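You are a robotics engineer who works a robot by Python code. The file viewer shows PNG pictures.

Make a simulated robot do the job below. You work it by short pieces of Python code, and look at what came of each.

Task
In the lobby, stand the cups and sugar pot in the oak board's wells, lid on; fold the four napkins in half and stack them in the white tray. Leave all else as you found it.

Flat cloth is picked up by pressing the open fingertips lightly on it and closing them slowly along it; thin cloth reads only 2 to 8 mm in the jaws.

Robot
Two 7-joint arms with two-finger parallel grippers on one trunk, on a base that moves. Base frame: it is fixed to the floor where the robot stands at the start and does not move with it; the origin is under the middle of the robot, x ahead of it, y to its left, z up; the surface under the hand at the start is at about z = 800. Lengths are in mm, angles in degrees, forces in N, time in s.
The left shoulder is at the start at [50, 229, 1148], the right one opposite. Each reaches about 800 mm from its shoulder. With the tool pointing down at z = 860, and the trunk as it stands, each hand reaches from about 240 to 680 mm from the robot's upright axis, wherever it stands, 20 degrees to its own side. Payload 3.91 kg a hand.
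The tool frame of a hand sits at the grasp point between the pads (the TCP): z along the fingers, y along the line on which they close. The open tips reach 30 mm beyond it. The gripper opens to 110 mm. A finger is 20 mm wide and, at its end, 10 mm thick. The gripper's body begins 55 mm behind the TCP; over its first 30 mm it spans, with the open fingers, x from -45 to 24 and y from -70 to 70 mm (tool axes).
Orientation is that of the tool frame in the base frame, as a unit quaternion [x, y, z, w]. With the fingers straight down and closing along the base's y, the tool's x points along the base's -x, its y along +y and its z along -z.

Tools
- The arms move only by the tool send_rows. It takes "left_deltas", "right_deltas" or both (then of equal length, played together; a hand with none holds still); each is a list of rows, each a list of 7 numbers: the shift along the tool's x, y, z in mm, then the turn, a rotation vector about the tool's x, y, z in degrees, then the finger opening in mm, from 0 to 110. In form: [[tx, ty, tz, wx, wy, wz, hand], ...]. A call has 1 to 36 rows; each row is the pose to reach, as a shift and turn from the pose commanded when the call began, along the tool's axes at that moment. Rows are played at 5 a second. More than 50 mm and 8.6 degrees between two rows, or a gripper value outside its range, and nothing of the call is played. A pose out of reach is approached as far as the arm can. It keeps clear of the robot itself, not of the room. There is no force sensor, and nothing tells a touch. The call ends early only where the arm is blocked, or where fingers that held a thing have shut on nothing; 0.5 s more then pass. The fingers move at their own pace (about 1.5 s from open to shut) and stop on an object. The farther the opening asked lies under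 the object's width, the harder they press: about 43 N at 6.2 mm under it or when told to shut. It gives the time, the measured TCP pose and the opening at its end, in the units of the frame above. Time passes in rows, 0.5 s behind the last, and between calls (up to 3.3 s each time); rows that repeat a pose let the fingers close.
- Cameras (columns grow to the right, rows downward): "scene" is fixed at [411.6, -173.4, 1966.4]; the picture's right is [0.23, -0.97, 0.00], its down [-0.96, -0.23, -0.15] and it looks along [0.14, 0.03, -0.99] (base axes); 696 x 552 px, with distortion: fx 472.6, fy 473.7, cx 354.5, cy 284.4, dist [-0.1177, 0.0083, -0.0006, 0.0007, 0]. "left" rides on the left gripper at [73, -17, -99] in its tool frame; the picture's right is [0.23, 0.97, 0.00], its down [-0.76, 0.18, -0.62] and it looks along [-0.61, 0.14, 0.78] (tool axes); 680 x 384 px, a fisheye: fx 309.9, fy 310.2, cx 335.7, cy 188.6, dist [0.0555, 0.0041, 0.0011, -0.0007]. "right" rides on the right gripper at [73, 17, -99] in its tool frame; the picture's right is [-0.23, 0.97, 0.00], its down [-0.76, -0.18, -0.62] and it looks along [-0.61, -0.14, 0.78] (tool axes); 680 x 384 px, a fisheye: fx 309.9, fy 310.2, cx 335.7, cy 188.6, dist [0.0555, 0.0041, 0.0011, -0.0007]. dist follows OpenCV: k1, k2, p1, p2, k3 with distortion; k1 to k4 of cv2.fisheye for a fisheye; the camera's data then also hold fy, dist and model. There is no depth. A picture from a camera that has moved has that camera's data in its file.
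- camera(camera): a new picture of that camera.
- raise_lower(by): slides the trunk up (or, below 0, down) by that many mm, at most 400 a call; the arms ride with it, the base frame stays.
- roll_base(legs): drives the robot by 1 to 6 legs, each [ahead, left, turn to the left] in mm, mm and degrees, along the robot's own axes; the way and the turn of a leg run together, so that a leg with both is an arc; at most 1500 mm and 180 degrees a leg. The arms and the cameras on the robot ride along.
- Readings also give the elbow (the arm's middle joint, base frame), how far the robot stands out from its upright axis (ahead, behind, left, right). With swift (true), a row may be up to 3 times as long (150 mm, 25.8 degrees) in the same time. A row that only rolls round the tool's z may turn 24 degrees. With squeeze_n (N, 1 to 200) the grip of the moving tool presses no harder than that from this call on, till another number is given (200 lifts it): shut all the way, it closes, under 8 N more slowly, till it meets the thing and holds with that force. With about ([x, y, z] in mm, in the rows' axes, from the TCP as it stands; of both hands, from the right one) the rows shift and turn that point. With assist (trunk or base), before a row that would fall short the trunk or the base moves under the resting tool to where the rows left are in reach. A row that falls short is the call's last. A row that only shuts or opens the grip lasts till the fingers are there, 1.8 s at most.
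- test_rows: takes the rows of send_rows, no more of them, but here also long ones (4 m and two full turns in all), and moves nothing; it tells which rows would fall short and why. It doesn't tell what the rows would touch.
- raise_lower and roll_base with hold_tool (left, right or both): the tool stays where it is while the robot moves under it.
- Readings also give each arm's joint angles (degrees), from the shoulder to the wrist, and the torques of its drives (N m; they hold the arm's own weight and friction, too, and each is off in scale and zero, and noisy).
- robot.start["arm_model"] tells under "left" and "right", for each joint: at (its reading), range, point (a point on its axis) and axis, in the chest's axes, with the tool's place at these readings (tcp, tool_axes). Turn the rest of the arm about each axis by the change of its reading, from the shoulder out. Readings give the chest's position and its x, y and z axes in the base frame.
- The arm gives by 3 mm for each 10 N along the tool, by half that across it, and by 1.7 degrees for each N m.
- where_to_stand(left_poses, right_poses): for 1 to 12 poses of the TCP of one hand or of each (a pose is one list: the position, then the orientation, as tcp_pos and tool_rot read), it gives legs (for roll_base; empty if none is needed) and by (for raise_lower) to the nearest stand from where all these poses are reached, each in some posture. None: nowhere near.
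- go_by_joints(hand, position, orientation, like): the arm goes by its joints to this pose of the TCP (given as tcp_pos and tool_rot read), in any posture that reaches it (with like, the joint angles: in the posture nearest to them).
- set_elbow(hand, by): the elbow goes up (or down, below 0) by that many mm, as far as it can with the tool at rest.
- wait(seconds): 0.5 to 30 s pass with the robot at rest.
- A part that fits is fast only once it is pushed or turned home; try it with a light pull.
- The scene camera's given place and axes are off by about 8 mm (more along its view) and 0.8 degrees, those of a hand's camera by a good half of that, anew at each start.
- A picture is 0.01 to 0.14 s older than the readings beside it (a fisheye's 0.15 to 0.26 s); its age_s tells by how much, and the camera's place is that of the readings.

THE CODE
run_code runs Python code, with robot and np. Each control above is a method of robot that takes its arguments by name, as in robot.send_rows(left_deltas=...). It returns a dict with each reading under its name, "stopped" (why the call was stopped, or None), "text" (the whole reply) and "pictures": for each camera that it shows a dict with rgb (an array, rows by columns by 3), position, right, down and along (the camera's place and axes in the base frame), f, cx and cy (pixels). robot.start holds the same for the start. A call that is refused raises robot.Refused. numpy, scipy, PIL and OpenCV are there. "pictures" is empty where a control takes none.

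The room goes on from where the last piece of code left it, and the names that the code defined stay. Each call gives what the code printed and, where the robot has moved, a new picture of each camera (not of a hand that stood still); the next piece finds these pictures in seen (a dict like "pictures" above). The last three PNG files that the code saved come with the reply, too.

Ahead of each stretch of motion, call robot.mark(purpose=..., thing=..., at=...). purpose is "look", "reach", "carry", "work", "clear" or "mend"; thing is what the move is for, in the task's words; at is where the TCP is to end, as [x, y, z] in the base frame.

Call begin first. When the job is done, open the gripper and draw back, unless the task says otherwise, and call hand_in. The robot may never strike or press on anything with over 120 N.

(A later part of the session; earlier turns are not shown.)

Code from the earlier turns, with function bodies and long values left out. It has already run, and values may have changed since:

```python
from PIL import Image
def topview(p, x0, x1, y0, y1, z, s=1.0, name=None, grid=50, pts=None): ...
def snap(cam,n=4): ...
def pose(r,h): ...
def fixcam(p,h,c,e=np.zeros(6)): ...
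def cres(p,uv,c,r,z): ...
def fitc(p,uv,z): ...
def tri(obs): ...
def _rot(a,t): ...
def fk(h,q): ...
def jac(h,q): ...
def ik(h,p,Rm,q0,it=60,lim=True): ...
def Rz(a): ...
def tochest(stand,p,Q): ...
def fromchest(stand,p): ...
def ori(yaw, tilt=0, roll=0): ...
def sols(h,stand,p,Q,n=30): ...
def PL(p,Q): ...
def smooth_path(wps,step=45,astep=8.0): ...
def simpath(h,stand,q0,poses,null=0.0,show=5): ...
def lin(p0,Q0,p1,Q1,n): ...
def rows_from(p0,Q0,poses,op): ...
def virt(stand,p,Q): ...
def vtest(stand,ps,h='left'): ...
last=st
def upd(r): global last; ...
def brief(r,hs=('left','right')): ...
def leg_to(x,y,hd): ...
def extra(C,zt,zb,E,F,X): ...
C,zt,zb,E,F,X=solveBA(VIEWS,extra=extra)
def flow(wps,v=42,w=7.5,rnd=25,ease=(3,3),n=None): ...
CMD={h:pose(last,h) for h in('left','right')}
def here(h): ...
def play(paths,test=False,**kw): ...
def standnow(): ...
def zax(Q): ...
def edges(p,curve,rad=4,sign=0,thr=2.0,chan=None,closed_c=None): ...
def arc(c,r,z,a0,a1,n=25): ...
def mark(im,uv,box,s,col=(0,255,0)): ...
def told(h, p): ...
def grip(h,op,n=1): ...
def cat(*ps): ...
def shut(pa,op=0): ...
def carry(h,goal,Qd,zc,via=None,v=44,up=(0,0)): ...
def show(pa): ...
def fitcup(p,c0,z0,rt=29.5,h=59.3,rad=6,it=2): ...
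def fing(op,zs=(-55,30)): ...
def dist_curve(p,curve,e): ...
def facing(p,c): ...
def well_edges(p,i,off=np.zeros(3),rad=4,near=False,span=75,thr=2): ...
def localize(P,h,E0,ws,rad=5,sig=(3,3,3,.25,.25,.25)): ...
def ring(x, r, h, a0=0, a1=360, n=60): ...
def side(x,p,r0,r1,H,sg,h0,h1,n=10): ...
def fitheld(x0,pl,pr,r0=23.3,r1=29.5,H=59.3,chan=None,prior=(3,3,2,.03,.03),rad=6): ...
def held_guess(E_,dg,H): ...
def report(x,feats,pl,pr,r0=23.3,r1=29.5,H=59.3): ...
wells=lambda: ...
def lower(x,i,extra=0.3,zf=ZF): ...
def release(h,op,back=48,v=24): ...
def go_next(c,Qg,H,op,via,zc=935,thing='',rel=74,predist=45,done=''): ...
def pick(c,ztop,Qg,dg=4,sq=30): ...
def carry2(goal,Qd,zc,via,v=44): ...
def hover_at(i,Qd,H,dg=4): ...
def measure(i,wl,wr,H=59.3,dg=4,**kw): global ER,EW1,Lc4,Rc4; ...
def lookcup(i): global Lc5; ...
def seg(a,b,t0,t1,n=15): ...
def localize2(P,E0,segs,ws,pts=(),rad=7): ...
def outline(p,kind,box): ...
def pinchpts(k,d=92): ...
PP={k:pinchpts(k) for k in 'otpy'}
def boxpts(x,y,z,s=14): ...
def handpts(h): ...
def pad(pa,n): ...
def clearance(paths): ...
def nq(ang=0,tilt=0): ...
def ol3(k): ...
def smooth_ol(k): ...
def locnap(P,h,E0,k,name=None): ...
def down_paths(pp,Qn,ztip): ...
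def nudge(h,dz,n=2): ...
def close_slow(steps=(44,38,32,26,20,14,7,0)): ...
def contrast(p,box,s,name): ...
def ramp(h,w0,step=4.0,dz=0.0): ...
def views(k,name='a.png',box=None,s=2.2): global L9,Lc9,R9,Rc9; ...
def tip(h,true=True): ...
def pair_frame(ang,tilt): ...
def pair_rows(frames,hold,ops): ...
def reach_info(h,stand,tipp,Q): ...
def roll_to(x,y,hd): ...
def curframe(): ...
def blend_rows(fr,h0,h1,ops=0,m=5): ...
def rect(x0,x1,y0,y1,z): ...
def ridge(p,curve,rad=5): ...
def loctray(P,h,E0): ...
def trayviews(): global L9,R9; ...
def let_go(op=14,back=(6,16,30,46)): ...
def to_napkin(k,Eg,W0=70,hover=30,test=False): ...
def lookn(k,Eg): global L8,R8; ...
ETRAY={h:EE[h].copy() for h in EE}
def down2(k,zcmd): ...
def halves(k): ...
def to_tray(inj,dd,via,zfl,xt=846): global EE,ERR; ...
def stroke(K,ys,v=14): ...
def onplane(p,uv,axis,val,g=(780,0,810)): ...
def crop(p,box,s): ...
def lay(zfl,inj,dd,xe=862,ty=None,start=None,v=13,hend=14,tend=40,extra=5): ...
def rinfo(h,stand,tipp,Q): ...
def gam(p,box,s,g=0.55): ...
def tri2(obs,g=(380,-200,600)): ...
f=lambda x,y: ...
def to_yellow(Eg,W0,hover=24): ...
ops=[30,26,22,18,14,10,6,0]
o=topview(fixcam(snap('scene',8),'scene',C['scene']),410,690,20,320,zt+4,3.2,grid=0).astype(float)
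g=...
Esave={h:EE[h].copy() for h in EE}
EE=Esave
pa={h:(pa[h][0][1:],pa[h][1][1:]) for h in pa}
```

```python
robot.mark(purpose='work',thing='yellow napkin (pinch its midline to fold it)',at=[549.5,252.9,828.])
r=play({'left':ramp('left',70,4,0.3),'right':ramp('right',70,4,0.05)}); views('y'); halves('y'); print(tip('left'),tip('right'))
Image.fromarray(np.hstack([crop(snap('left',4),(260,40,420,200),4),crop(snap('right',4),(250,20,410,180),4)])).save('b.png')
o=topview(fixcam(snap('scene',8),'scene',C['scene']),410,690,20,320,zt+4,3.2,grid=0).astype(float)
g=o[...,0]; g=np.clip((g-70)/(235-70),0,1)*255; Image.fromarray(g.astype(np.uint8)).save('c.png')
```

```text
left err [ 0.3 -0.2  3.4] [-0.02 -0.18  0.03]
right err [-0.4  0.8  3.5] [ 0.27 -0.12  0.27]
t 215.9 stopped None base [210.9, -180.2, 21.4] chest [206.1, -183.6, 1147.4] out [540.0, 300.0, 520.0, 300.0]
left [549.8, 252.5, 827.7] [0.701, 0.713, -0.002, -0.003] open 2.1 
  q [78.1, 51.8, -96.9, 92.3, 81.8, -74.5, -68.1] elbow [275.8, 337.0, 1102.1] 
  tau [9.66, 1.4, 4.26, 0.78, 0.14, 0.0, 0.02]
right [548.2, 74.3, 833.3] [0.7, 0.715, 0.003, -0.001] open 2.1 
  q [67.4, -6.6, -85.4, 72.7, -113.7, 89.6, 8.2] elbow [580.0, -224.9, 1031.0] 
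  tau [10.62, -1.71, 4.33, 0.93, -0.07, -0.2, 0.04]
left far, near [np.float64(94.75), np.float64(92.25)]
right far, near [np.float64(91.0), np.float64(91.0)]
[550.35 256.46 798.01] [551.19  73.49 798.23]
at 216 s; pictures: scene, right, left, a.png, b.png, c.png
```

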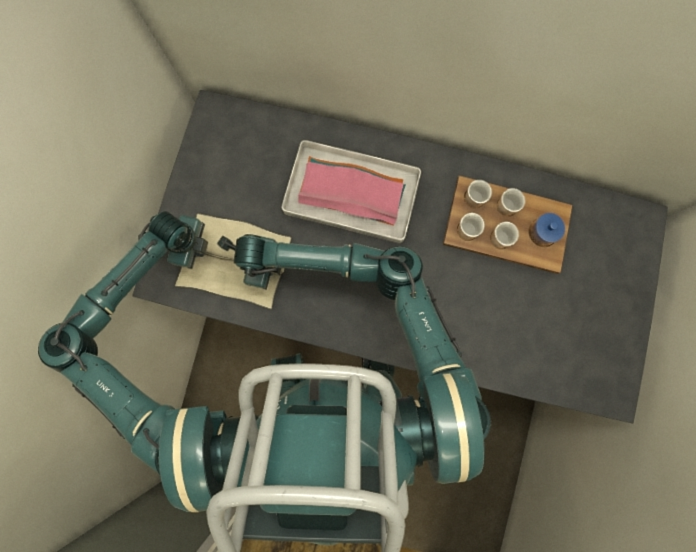

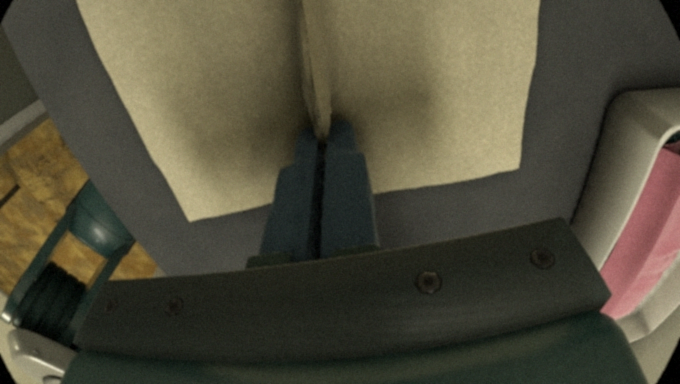

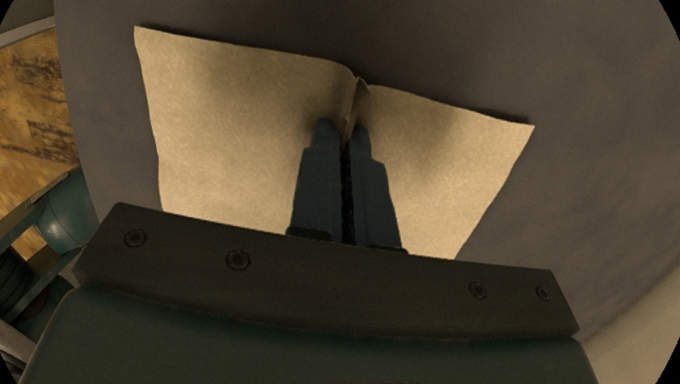

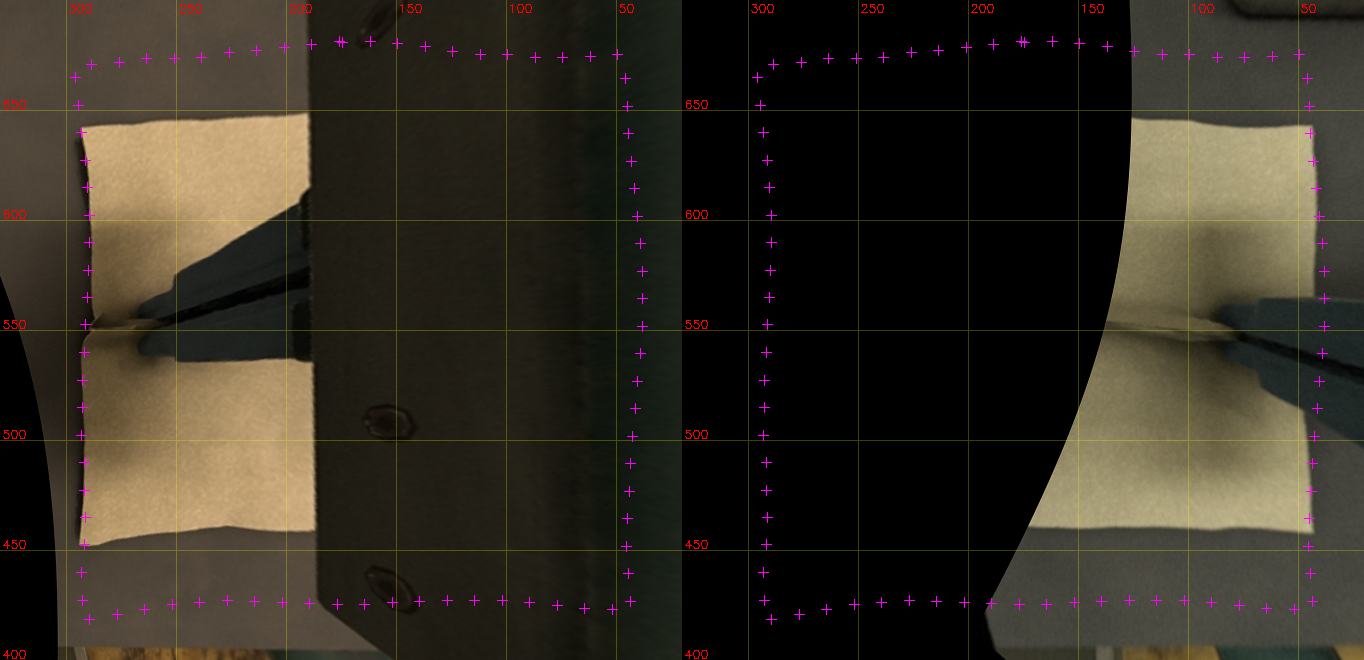

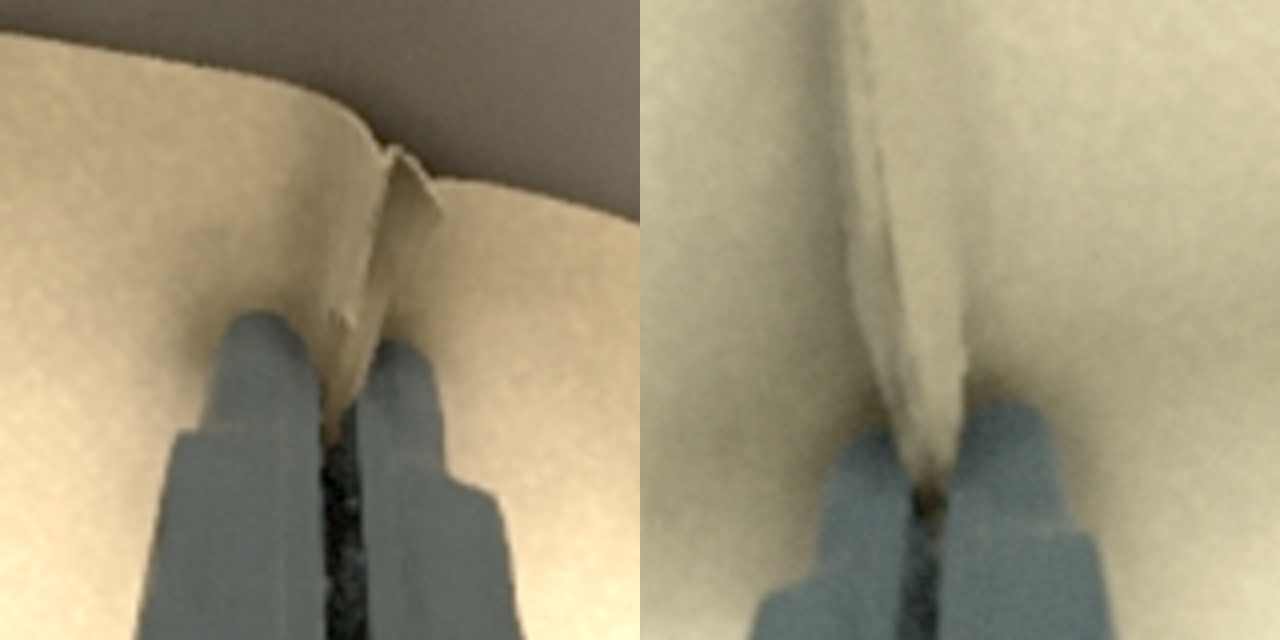

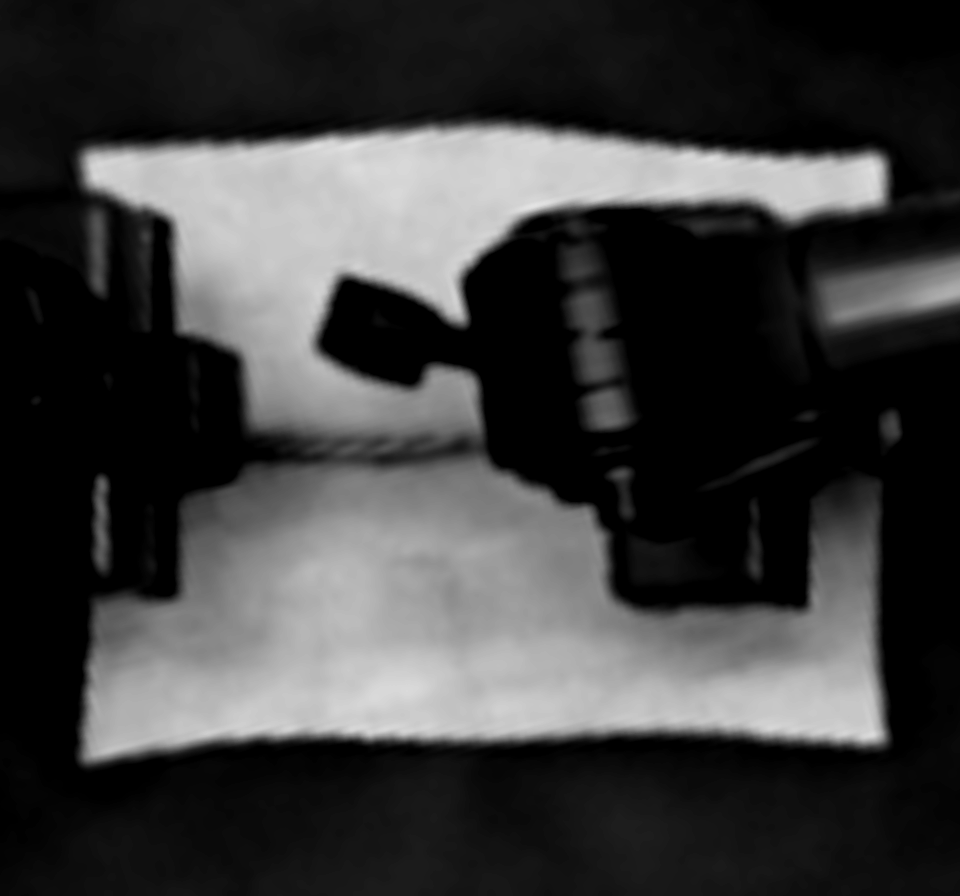

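```python
EE['left'][2]=2.3; EE['right'][2]=-3.4; EE['left'][3]=0.1
ETRAYA={h:ETRAY[h].copy() for h in ETRAY}
ETRAY={'left':np.array([1.8,2.0,3.0,.25,-.39,.05]),'right':np.array([2.9,-1.5,-3.9,-.15,.04,-.15])}
TY=-75.5; INJ={'left':124.5-93.5,'right':124.5-91.5}; dd=float(np.linalg.norm((tip('left')-tip('right'))[:2])); print(dd)
def tray_path(inj,dd,via,zfl,xt,t1=27):
    c0,F0,h0=curframe(); L=124.5-(inj['left']+inj['right'])/2; o=(inj['left']-inj['right'])/2
    F1=pair_frame(0,t1)
    H1={h:np.array([0,sg*dd/2,-sg*o])-F1.inv().apply(ETRAY[h][:3]-EE[h][:3]) for h,sg in(('left',1),('right',-1))}
    zc=840+L+28
    wp=[(c0,F0,0),(np.r_[c0[:2],zt+L+30],F0,0)]+[(np.r_[xy,zc],pair_frame(0,t),0) for xy,t in via]+[(np.array([xt,TY,zfl+L+22]),F1,0)]
    fr,_=flow(wp,v=34,ease=(4,5),rnd=24)
    return blend_rows(fr,h0,H1,m=len(fr)-2)
ERR={h:pose(last,h)[0]-CMD[h][0] for h in EE}
for h in ERR: ERR[h][2]=0
pa=tray_path(INJ,dd,[((620,95),8),((715,-5),18),((790,TY+12),24)],815,833)
print(min(clearance(pa))); show(pa['left']); play(pa,test=True)
for h,sg in(('left',1),('right',-1)):
    ps=list(pa[h][0])
    for x,z,t in[(856,921,27),(846,906,27),(823,894,29),(797,870,35),(775,846,41),(750,834,44),(717,866,44)]:
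        Q=nq(0,t); ps.append((np.array([x,TY+sg*dd/2,z])-30*zax(Q),Q))
    simpath(h,standnow(),last[h+'_joint angles'],ps,0.02,3)
```

```text
182.96418056388023
34
20 [[549, 253, 834], [549, 253, 848], [549, 253, 868], [549, 253, 894], [550, 252, 926], [559, 243, 951], [576, 224, 966], [597, 202, 978], [618, 180, 986], [639, 156, 988], [661, 132, 988], [683, 108, 987], [705, 85, 987], [729, 64, 987], [754, 44, 986], [775, 30, 981], [792, 22, 972], [804, 18, 964], [813, 15, 957], [817, 14, 954]]
20 rows: every row is in reach
0 [549. 253. 834.] [ 78.  52. -96.  93.  82. -75. -68.] [ 272.  338. 1104.] 0.1
3 [549. 253. 894.] [ 83.  54. -92.  96.  85. -83. -67.] [ 265.  342. 1124.] 0.0
6 [576. 224. 966.] [ 89.  50. -87.  97.  88. -89. -64.] [ 286.  335. 1145.] 0.0
9 [639. 156. 988.] [ 90.  38. -85.  93.  84. -86. -56.] [ 344.  305. 1148.] 0.0
12 [705.  85. 987.] [ 89.  24. -85.  84.  77. -81. -51.] [ 400.  256. 1143.] 0.0
15 [775.  30. 981.] [ 88.  10. -85.  68.  72. -75. -52.] [ 445.  191. 1137.] 0.0
18 [813.  15. 957.] [ 85.   2. -85.  55.  68. -69. -56.] [ 460.  154. 1122.] 0.0
21 [832.  16. 933.] [ 82.  -3. -84.  45.  68. -65. -62.] [ 467.  128. 1109.] 0.0
24 [755.  16. 869.] [ 73.  17. -92.  83.  40. -56. -30.] [ 414.  219. 1061.] 0.1
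26 [696.  16. 888.] [ 72.  25. -92. 102.  32. -63. -22.] [ 384.  254. 1059.] 0.0
0 [549.  74. 840.] [  68.   -6.  -85.   73. -113.   90.    9.] [ 582. -226. 1035.] 0.1
3 [549.  74. 900.] [  74.   -6.  -82.   77. -108.   95.   11.] [ 593. -224. 1066.] 0.0
6 [576.  45. 971.] [  82.   -0.  -78.   84. -103.  102.   12.] [ 615. -247. 1107.] 0.0
9 [638. -24. 993.] [  85.   14.  -79.   94. -105.  102.    9.] [ 640. -317. 1127.] 0.0
12 [704. -95. 992.] [  87.   28.  -81.  101. -110.   99.    1.] [ 646. -393. 1133.] 0.0
15 [ 775. -150.  986.] [  86.   37.  -83.   99. -116.   92.   -9.] [ 640. -444. 1134.] 0.0
18 [ 813. -165.  962.] [  84.   39.  -85.   94. -120.   85.  -13.] [ 637. -452. 1124.] 0.0
21 [ 832. -167.  933.] [  82.   38.  -86.   89. -122.   81.  -15.] [ 637. -447. 1112.] 0.0
24 [ 755. -167.  869.] [  74.   40.  -96.  109. -149.   84.    9.] [ 627. -461. 1075.] 0.1
26 [ 696. -167.  888.] [  73.   39.  -96.  121. -153.   95.   17.] [ 627. -457. 1070.] 0.0
at 216 s; pictures: scene
```

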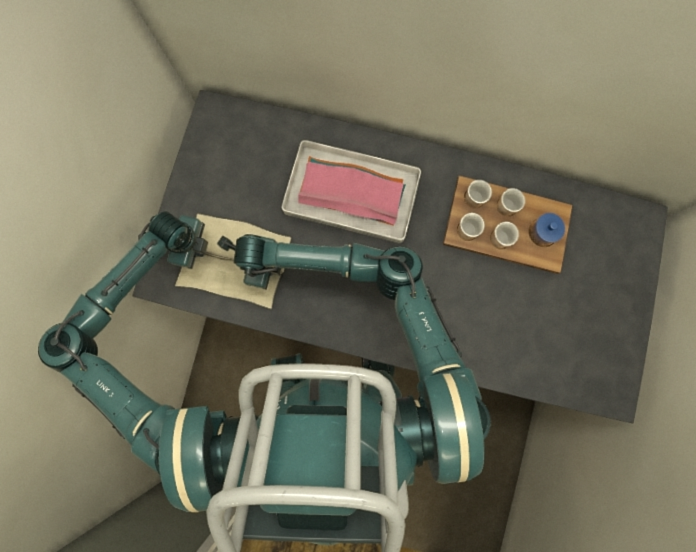

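```python
robot.mark(purpose='carry',thing='yellow napkin',at=[float(v) for v in pa['left'][0][-1][0]])
r=play(pa); EE={h:ETRAY[h].copy() for h in ETRAY}; ERR={h:pose(last,h)[0]-CMD[h][0] for h in EE}
El={h:loctray(snap(h,4),h,ETRAY[h]) for h in EE}
trayviews(); print(tip('left'),tip('right'))
```

```text
left err [ 0.2 -0.3  0.2] [-0.06  0.09 -0.1 ]
right err [ 0.7  0.5 -0.4] [ 0.02 -0.07  0.26]
t 220.4 stopped None base [210.9, -180.1, 21.4] chest [206.7, -183.1, 1147.0] out [670.0, 300.0, 300.0, 470.0]
left [817.1, 13.9, 954.3] [0.688, 0.687, 0.164, 0.165] open 2.1 
  q [87.2, 1.8, -89.6, 53.8, 73.0, -65.8, -55.9] elbow [464.1, 151.0, 1131.9] 
  tau [15.93, 1.55, 4.6, -0.53, -0.62, 0.2, -0.09]
right [818.0, -165.7, 958.8] [0.686, 0.689, 0.166, 0.165] open 2.1 
  q [85.3, 38.3, -86.8, 92.9, -120.0, 83.7, -13.4] elbow [637.0, -452.0, 1127.1] 
  tau [14.7, 0.44, 6.6, 0.25, -0.58, 0.27, 0.17]
left E [ 2.44  1.94  3.08  0.26 -0.39  0.07] [14, 3] 0.14
right E [ 3.06 -2.56 -4.4  -0.15  0.05 -0.09] [17, 19, 3] 0.19
[832.48  15.85 930.55] [ 834.55 -167.13  928.19]
at 221 s; pictures: scene, right, left, a.png, b.png, c.png
```

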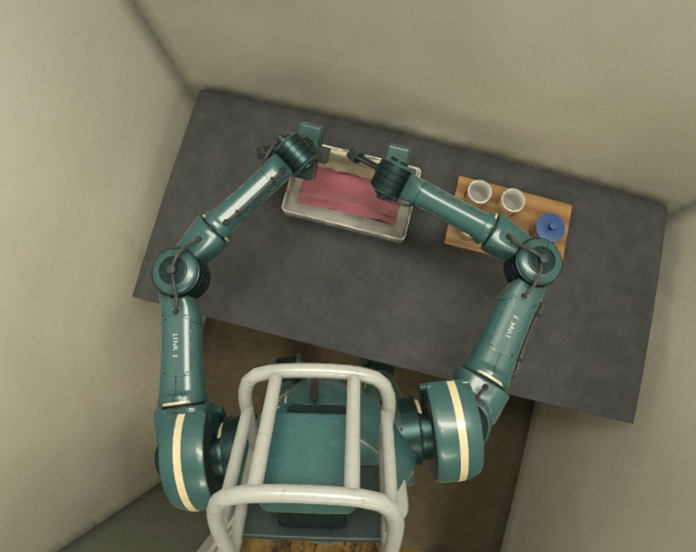

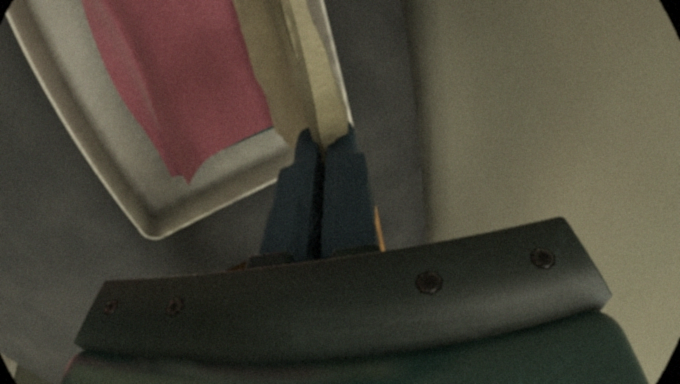

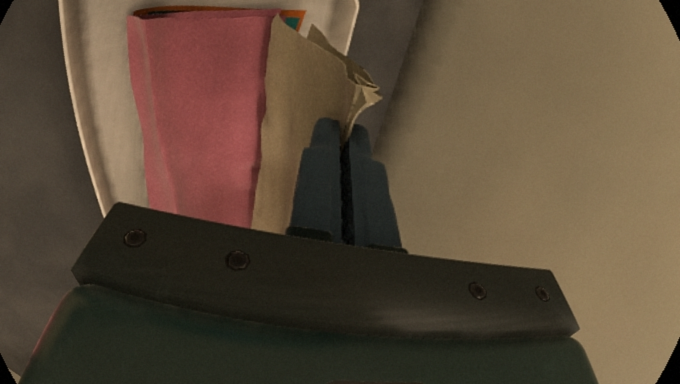

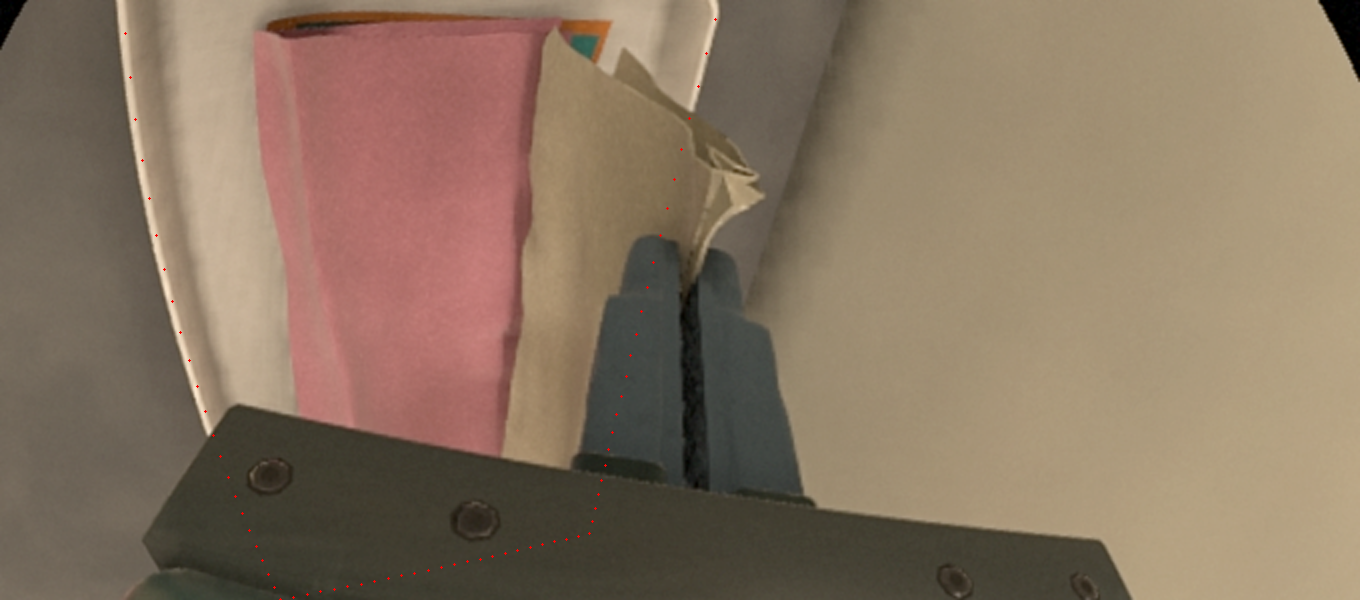

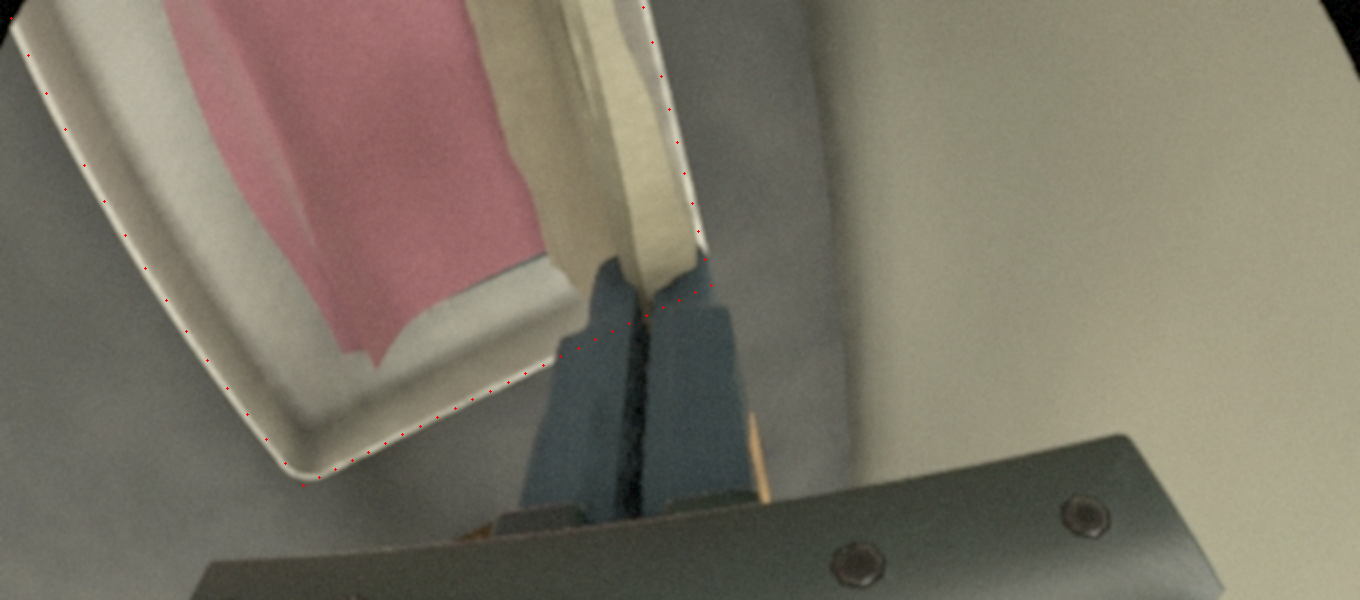

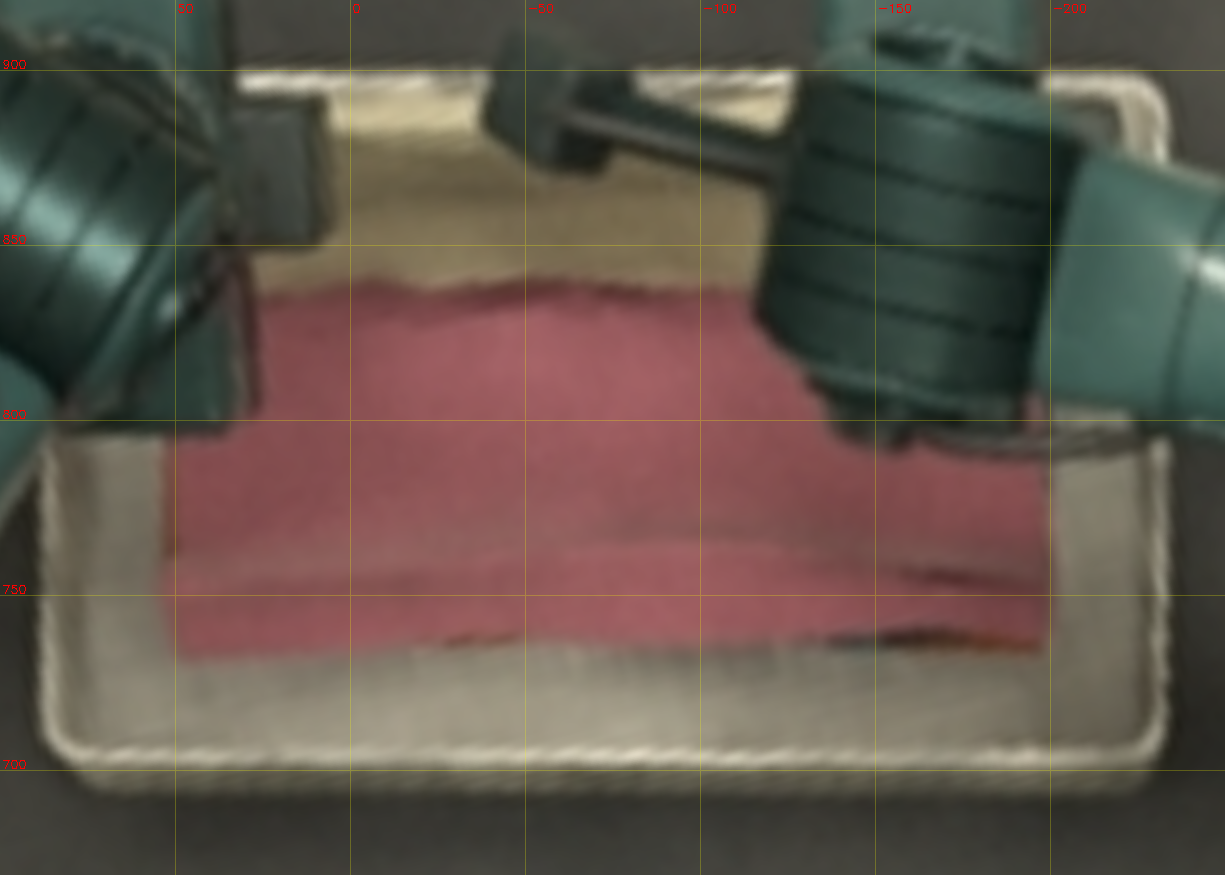

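```python
EE={h:(El[h]+ETRAY[h])/2 for h in EE}
def lay2(zfl,inj,dd,W_,v=13):
    L=124.5-(inj['left']+inj['right'])/2; o=(inj['left']-inj['right'])/2
    c0,F0,h0=curframe()
    wp=[(c0,F0,0)]+[(np.array([x,TY,z]),pair_frame(0,t),0) for x,z,t in W_]
    fr,_=flow(wp,v=v,ease=(2,2),rnd=7); out={}; hend=W_[-1][1]-zfl
    for h,sg in(('left',1),('right',-1)):
        ps=[]
        for i,(c,F_) in enumerate(fr):
            u=np.clip(1-(c[2]-zfl-hend)/(L-hend),0,1); a=np.radians(25+50*u)
            off=np.array([0,sg*dd/2,0])+sg*o*np.array([np.sin(a),0,-np.cos(a)]); w=min(1,(i+1)/3)
            off=off*w+F_.apply(h0[h])*(1-w); Q=F_*ori(-90); ps.append((c+off-30*zax(Q)-EE[h][:3]-ERR[h],Q))
        out[h]=(ps,[0]*len(ps))
    return out
xe=848; L=92.5; zfl=813
pa=lay2(zfl,INJ,dd,[(xe+6,zfl+L+12,27),(xe-4,zfl+L-2,28),(xe-27,zfl+L*.855,30),(xe-.573*L,zfl+L*.59,36),(xe-.83*L,zfl+L*.33,41),(xe-L-8,831,44)])
show(pa['left']); print(min(clearance(pa)))
robot.mark(purpose='carry',thing='yellow napkin',at=[float(v) for v in pa['left'][0][-1][0]])
r=play(pa); trayviews(); print(tip('left'),tip('right'))
```

```text
15 [[821, 14, 952], [828, 14, 947], [834, 14, 940], [828, 14, 931], [818, 14, 923], [807, 14, 917], [796, 14, 909], [786, 14, 900], [776, 14, 891], [766, 14, 881], [756, 14, 872], [746, 14, 863], [735, 14, 856], [727, 14, 852], [723, 14, 850]]
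34
left err [ 0.1  0.3 -0.2] [-0.01  0.08 -0.18]
right err [0.5 0.9 0.4] [-0.3   0.13  0.32]
t 224.7 stopped None base [210.9, -180.1, 21.4] chest [206.8, -183.1, 1148.4] out [590.0, 300.0, 380.0, 470.0]
left [723.4, 14.6, 849.4] [0.657, 0.655, 0.264, 0.265] open 2.1 
  q [75.8, 20.4, -101.4, 92.1, 32.0, -53.9, -16.3] elbow [406.0, 236.0, 1071.1] 
  tau [13.64, 1.07, 5.73, 0.64, -0.6, -0.18, -0.04]
right [724.5, -164.6, 857.3] [0.653, 0.658, 0.263, 0.265] open 2.4 
  q [71.7, 38.1, -98.8, 113.5, -154.8, 88.0, 15.2] elbow [625.1, -455.1, 1065.1] 
  tau [12.39, 0.26, 5.87, 0.94, -0.5, 0.53, 0.03]
[746.33  16.5  830.83] [ 748.27 -166.63  831.53]
at 225 s; pictures: scene, right, left, a.png, b.png, c.png
```

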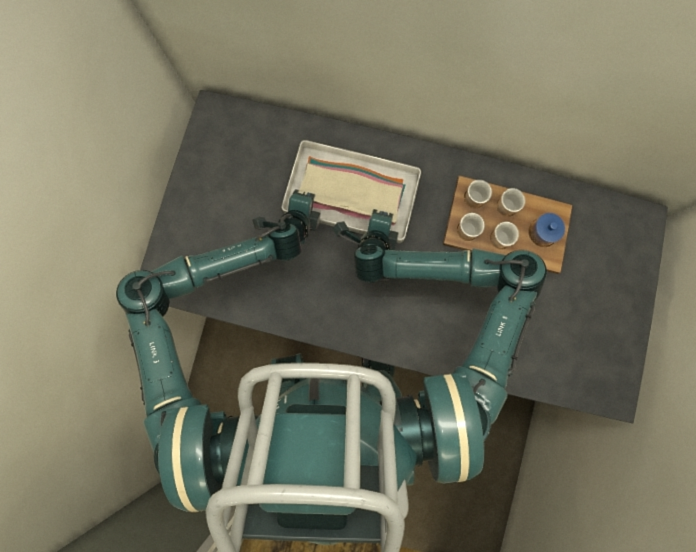

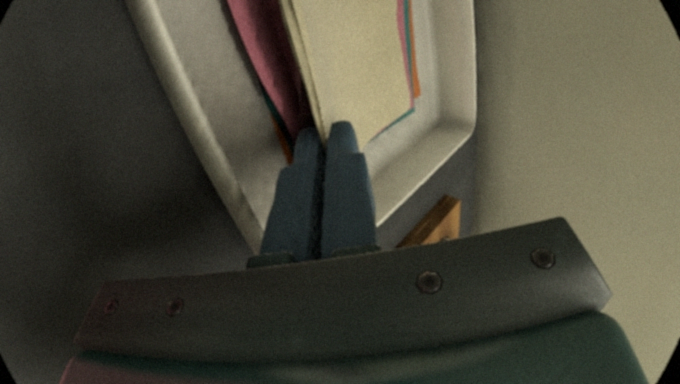

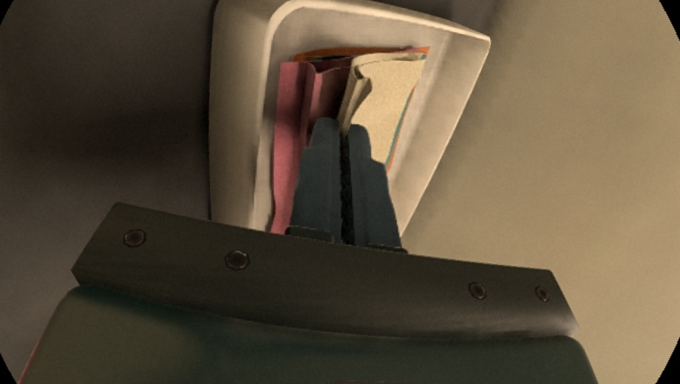

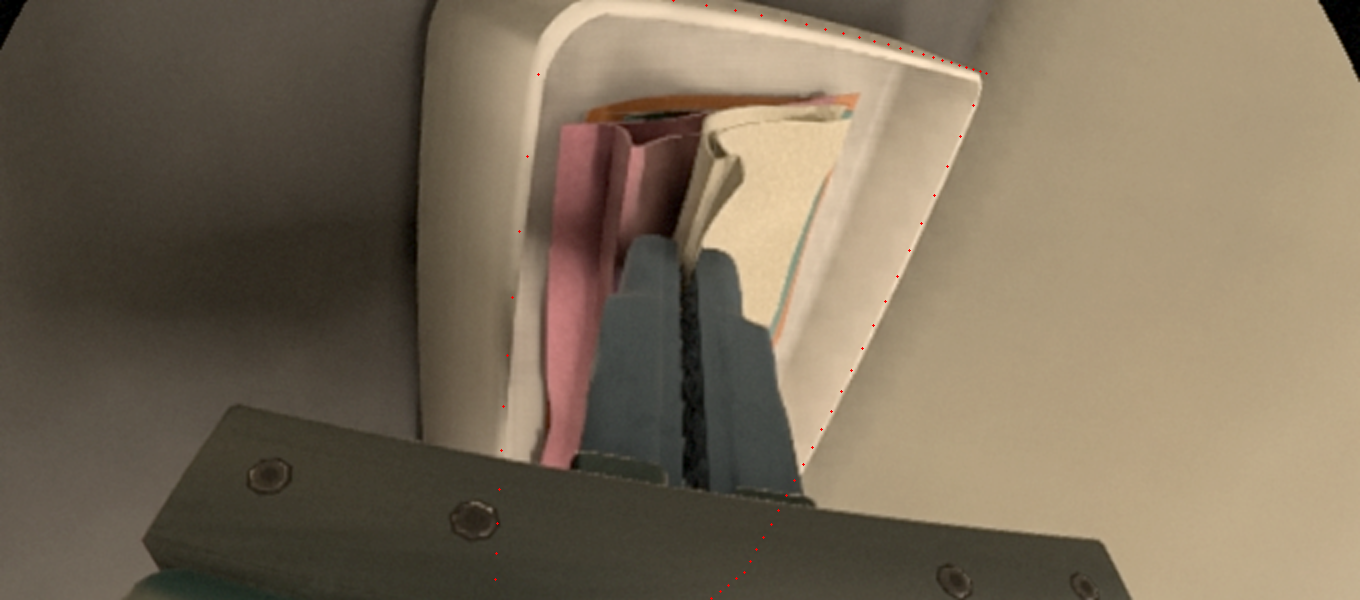

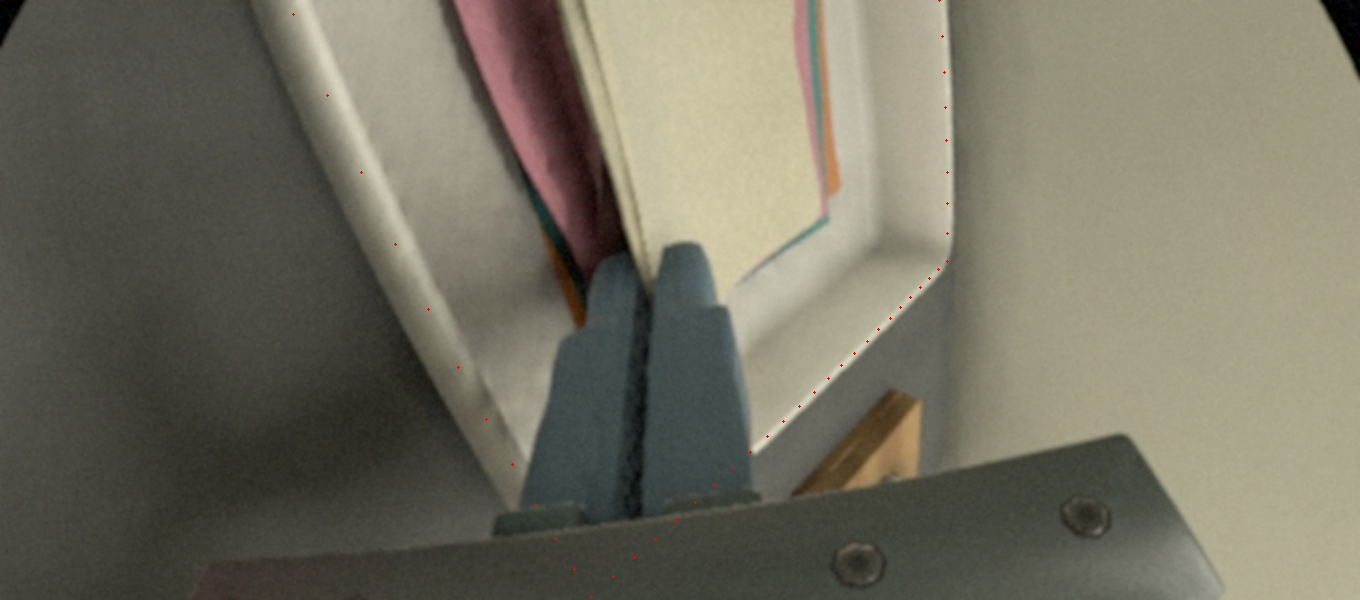

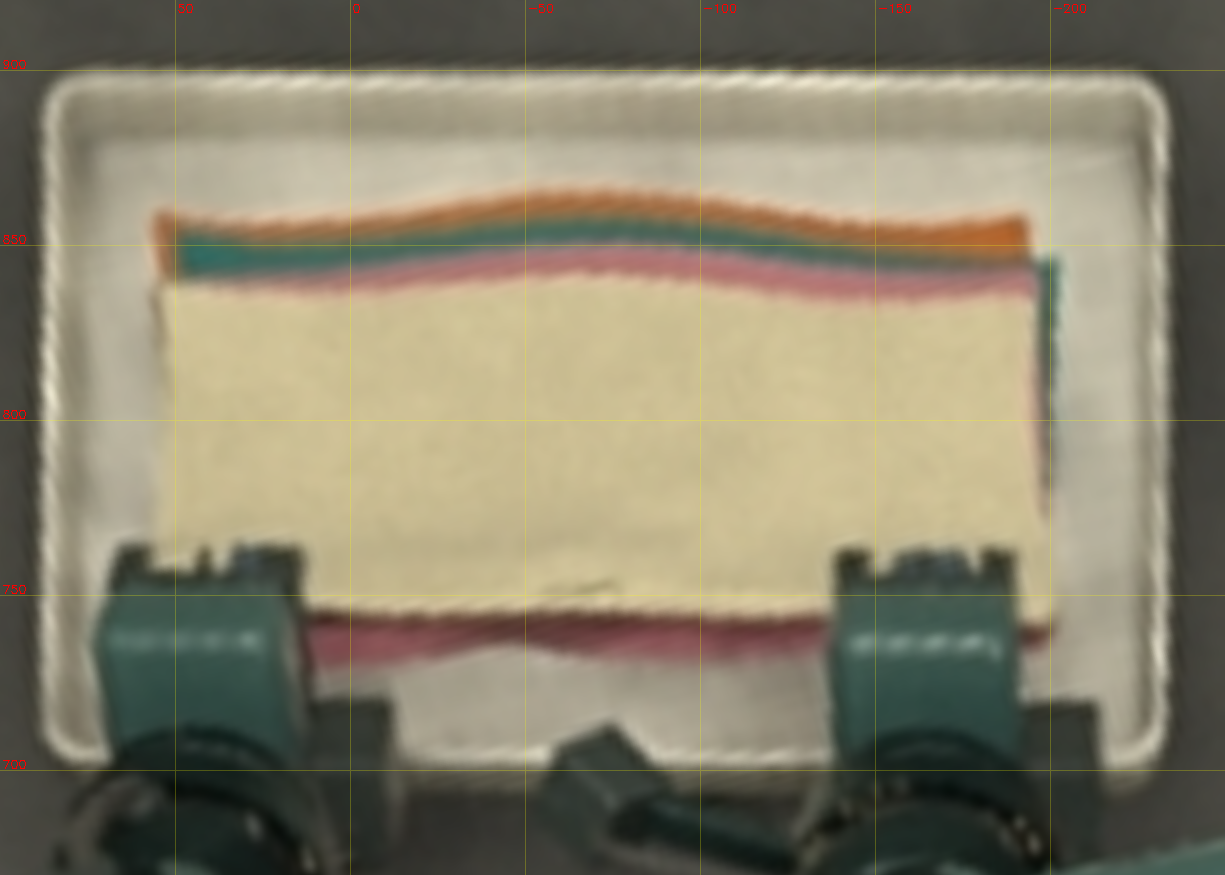

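```python
pa=let_go(op=14,back=(6,16,30,46))
robot.mark(purpose='clear',thing='yellow napkin',at=[float(v) for v in pa['left'][0][-1][0]])
r=play(pa); trayviews()
contrast(snap('left',4),(245,10,445,170),6,'a.png'); contrast(snap('right',4),(235,0,445,185),5,'b.png')
```

```text
left err [-0.4  0.8 -0.5] [0.03 0.16 0.36]
right err [0.4 0.9 0.7] [-0.27  0.19 -0.2 ]
t 231.0 stopped None base [210.9, -180.1, 21.4] chest [206.8, -183.1, 1148.4] out [560.0, 300.0, 400.0, 470.0]
left [691.0, 15.1, 882.2] [0.654, 0.658, 0.265, 0.263] open 14.1 
  q [78.3, 25.1, -100.0, 103.1, 32.6, -60.5, -14.2] elbow [393.0, 256.0, 1085.9] 
  tau [13.08, -0.47, 6.31, 1.64, -0.5, -0.02, -0.04]
right [692.4, -164.6, 890.7] [0.657, 0.656, 0.262, 0.266] open 14.4 
  q [73.5, 37.9, -96.8, 121.4, -151.8, 96.3, 17.1] elbow [628.0, -453.0, 1073.0] 
  tau [11.13, 0.4, 6.22, 1.66, -0.63, 0.11, 0.08]
at 231 s; pictures: scene, right, left, c.png, a.png, b.png
```

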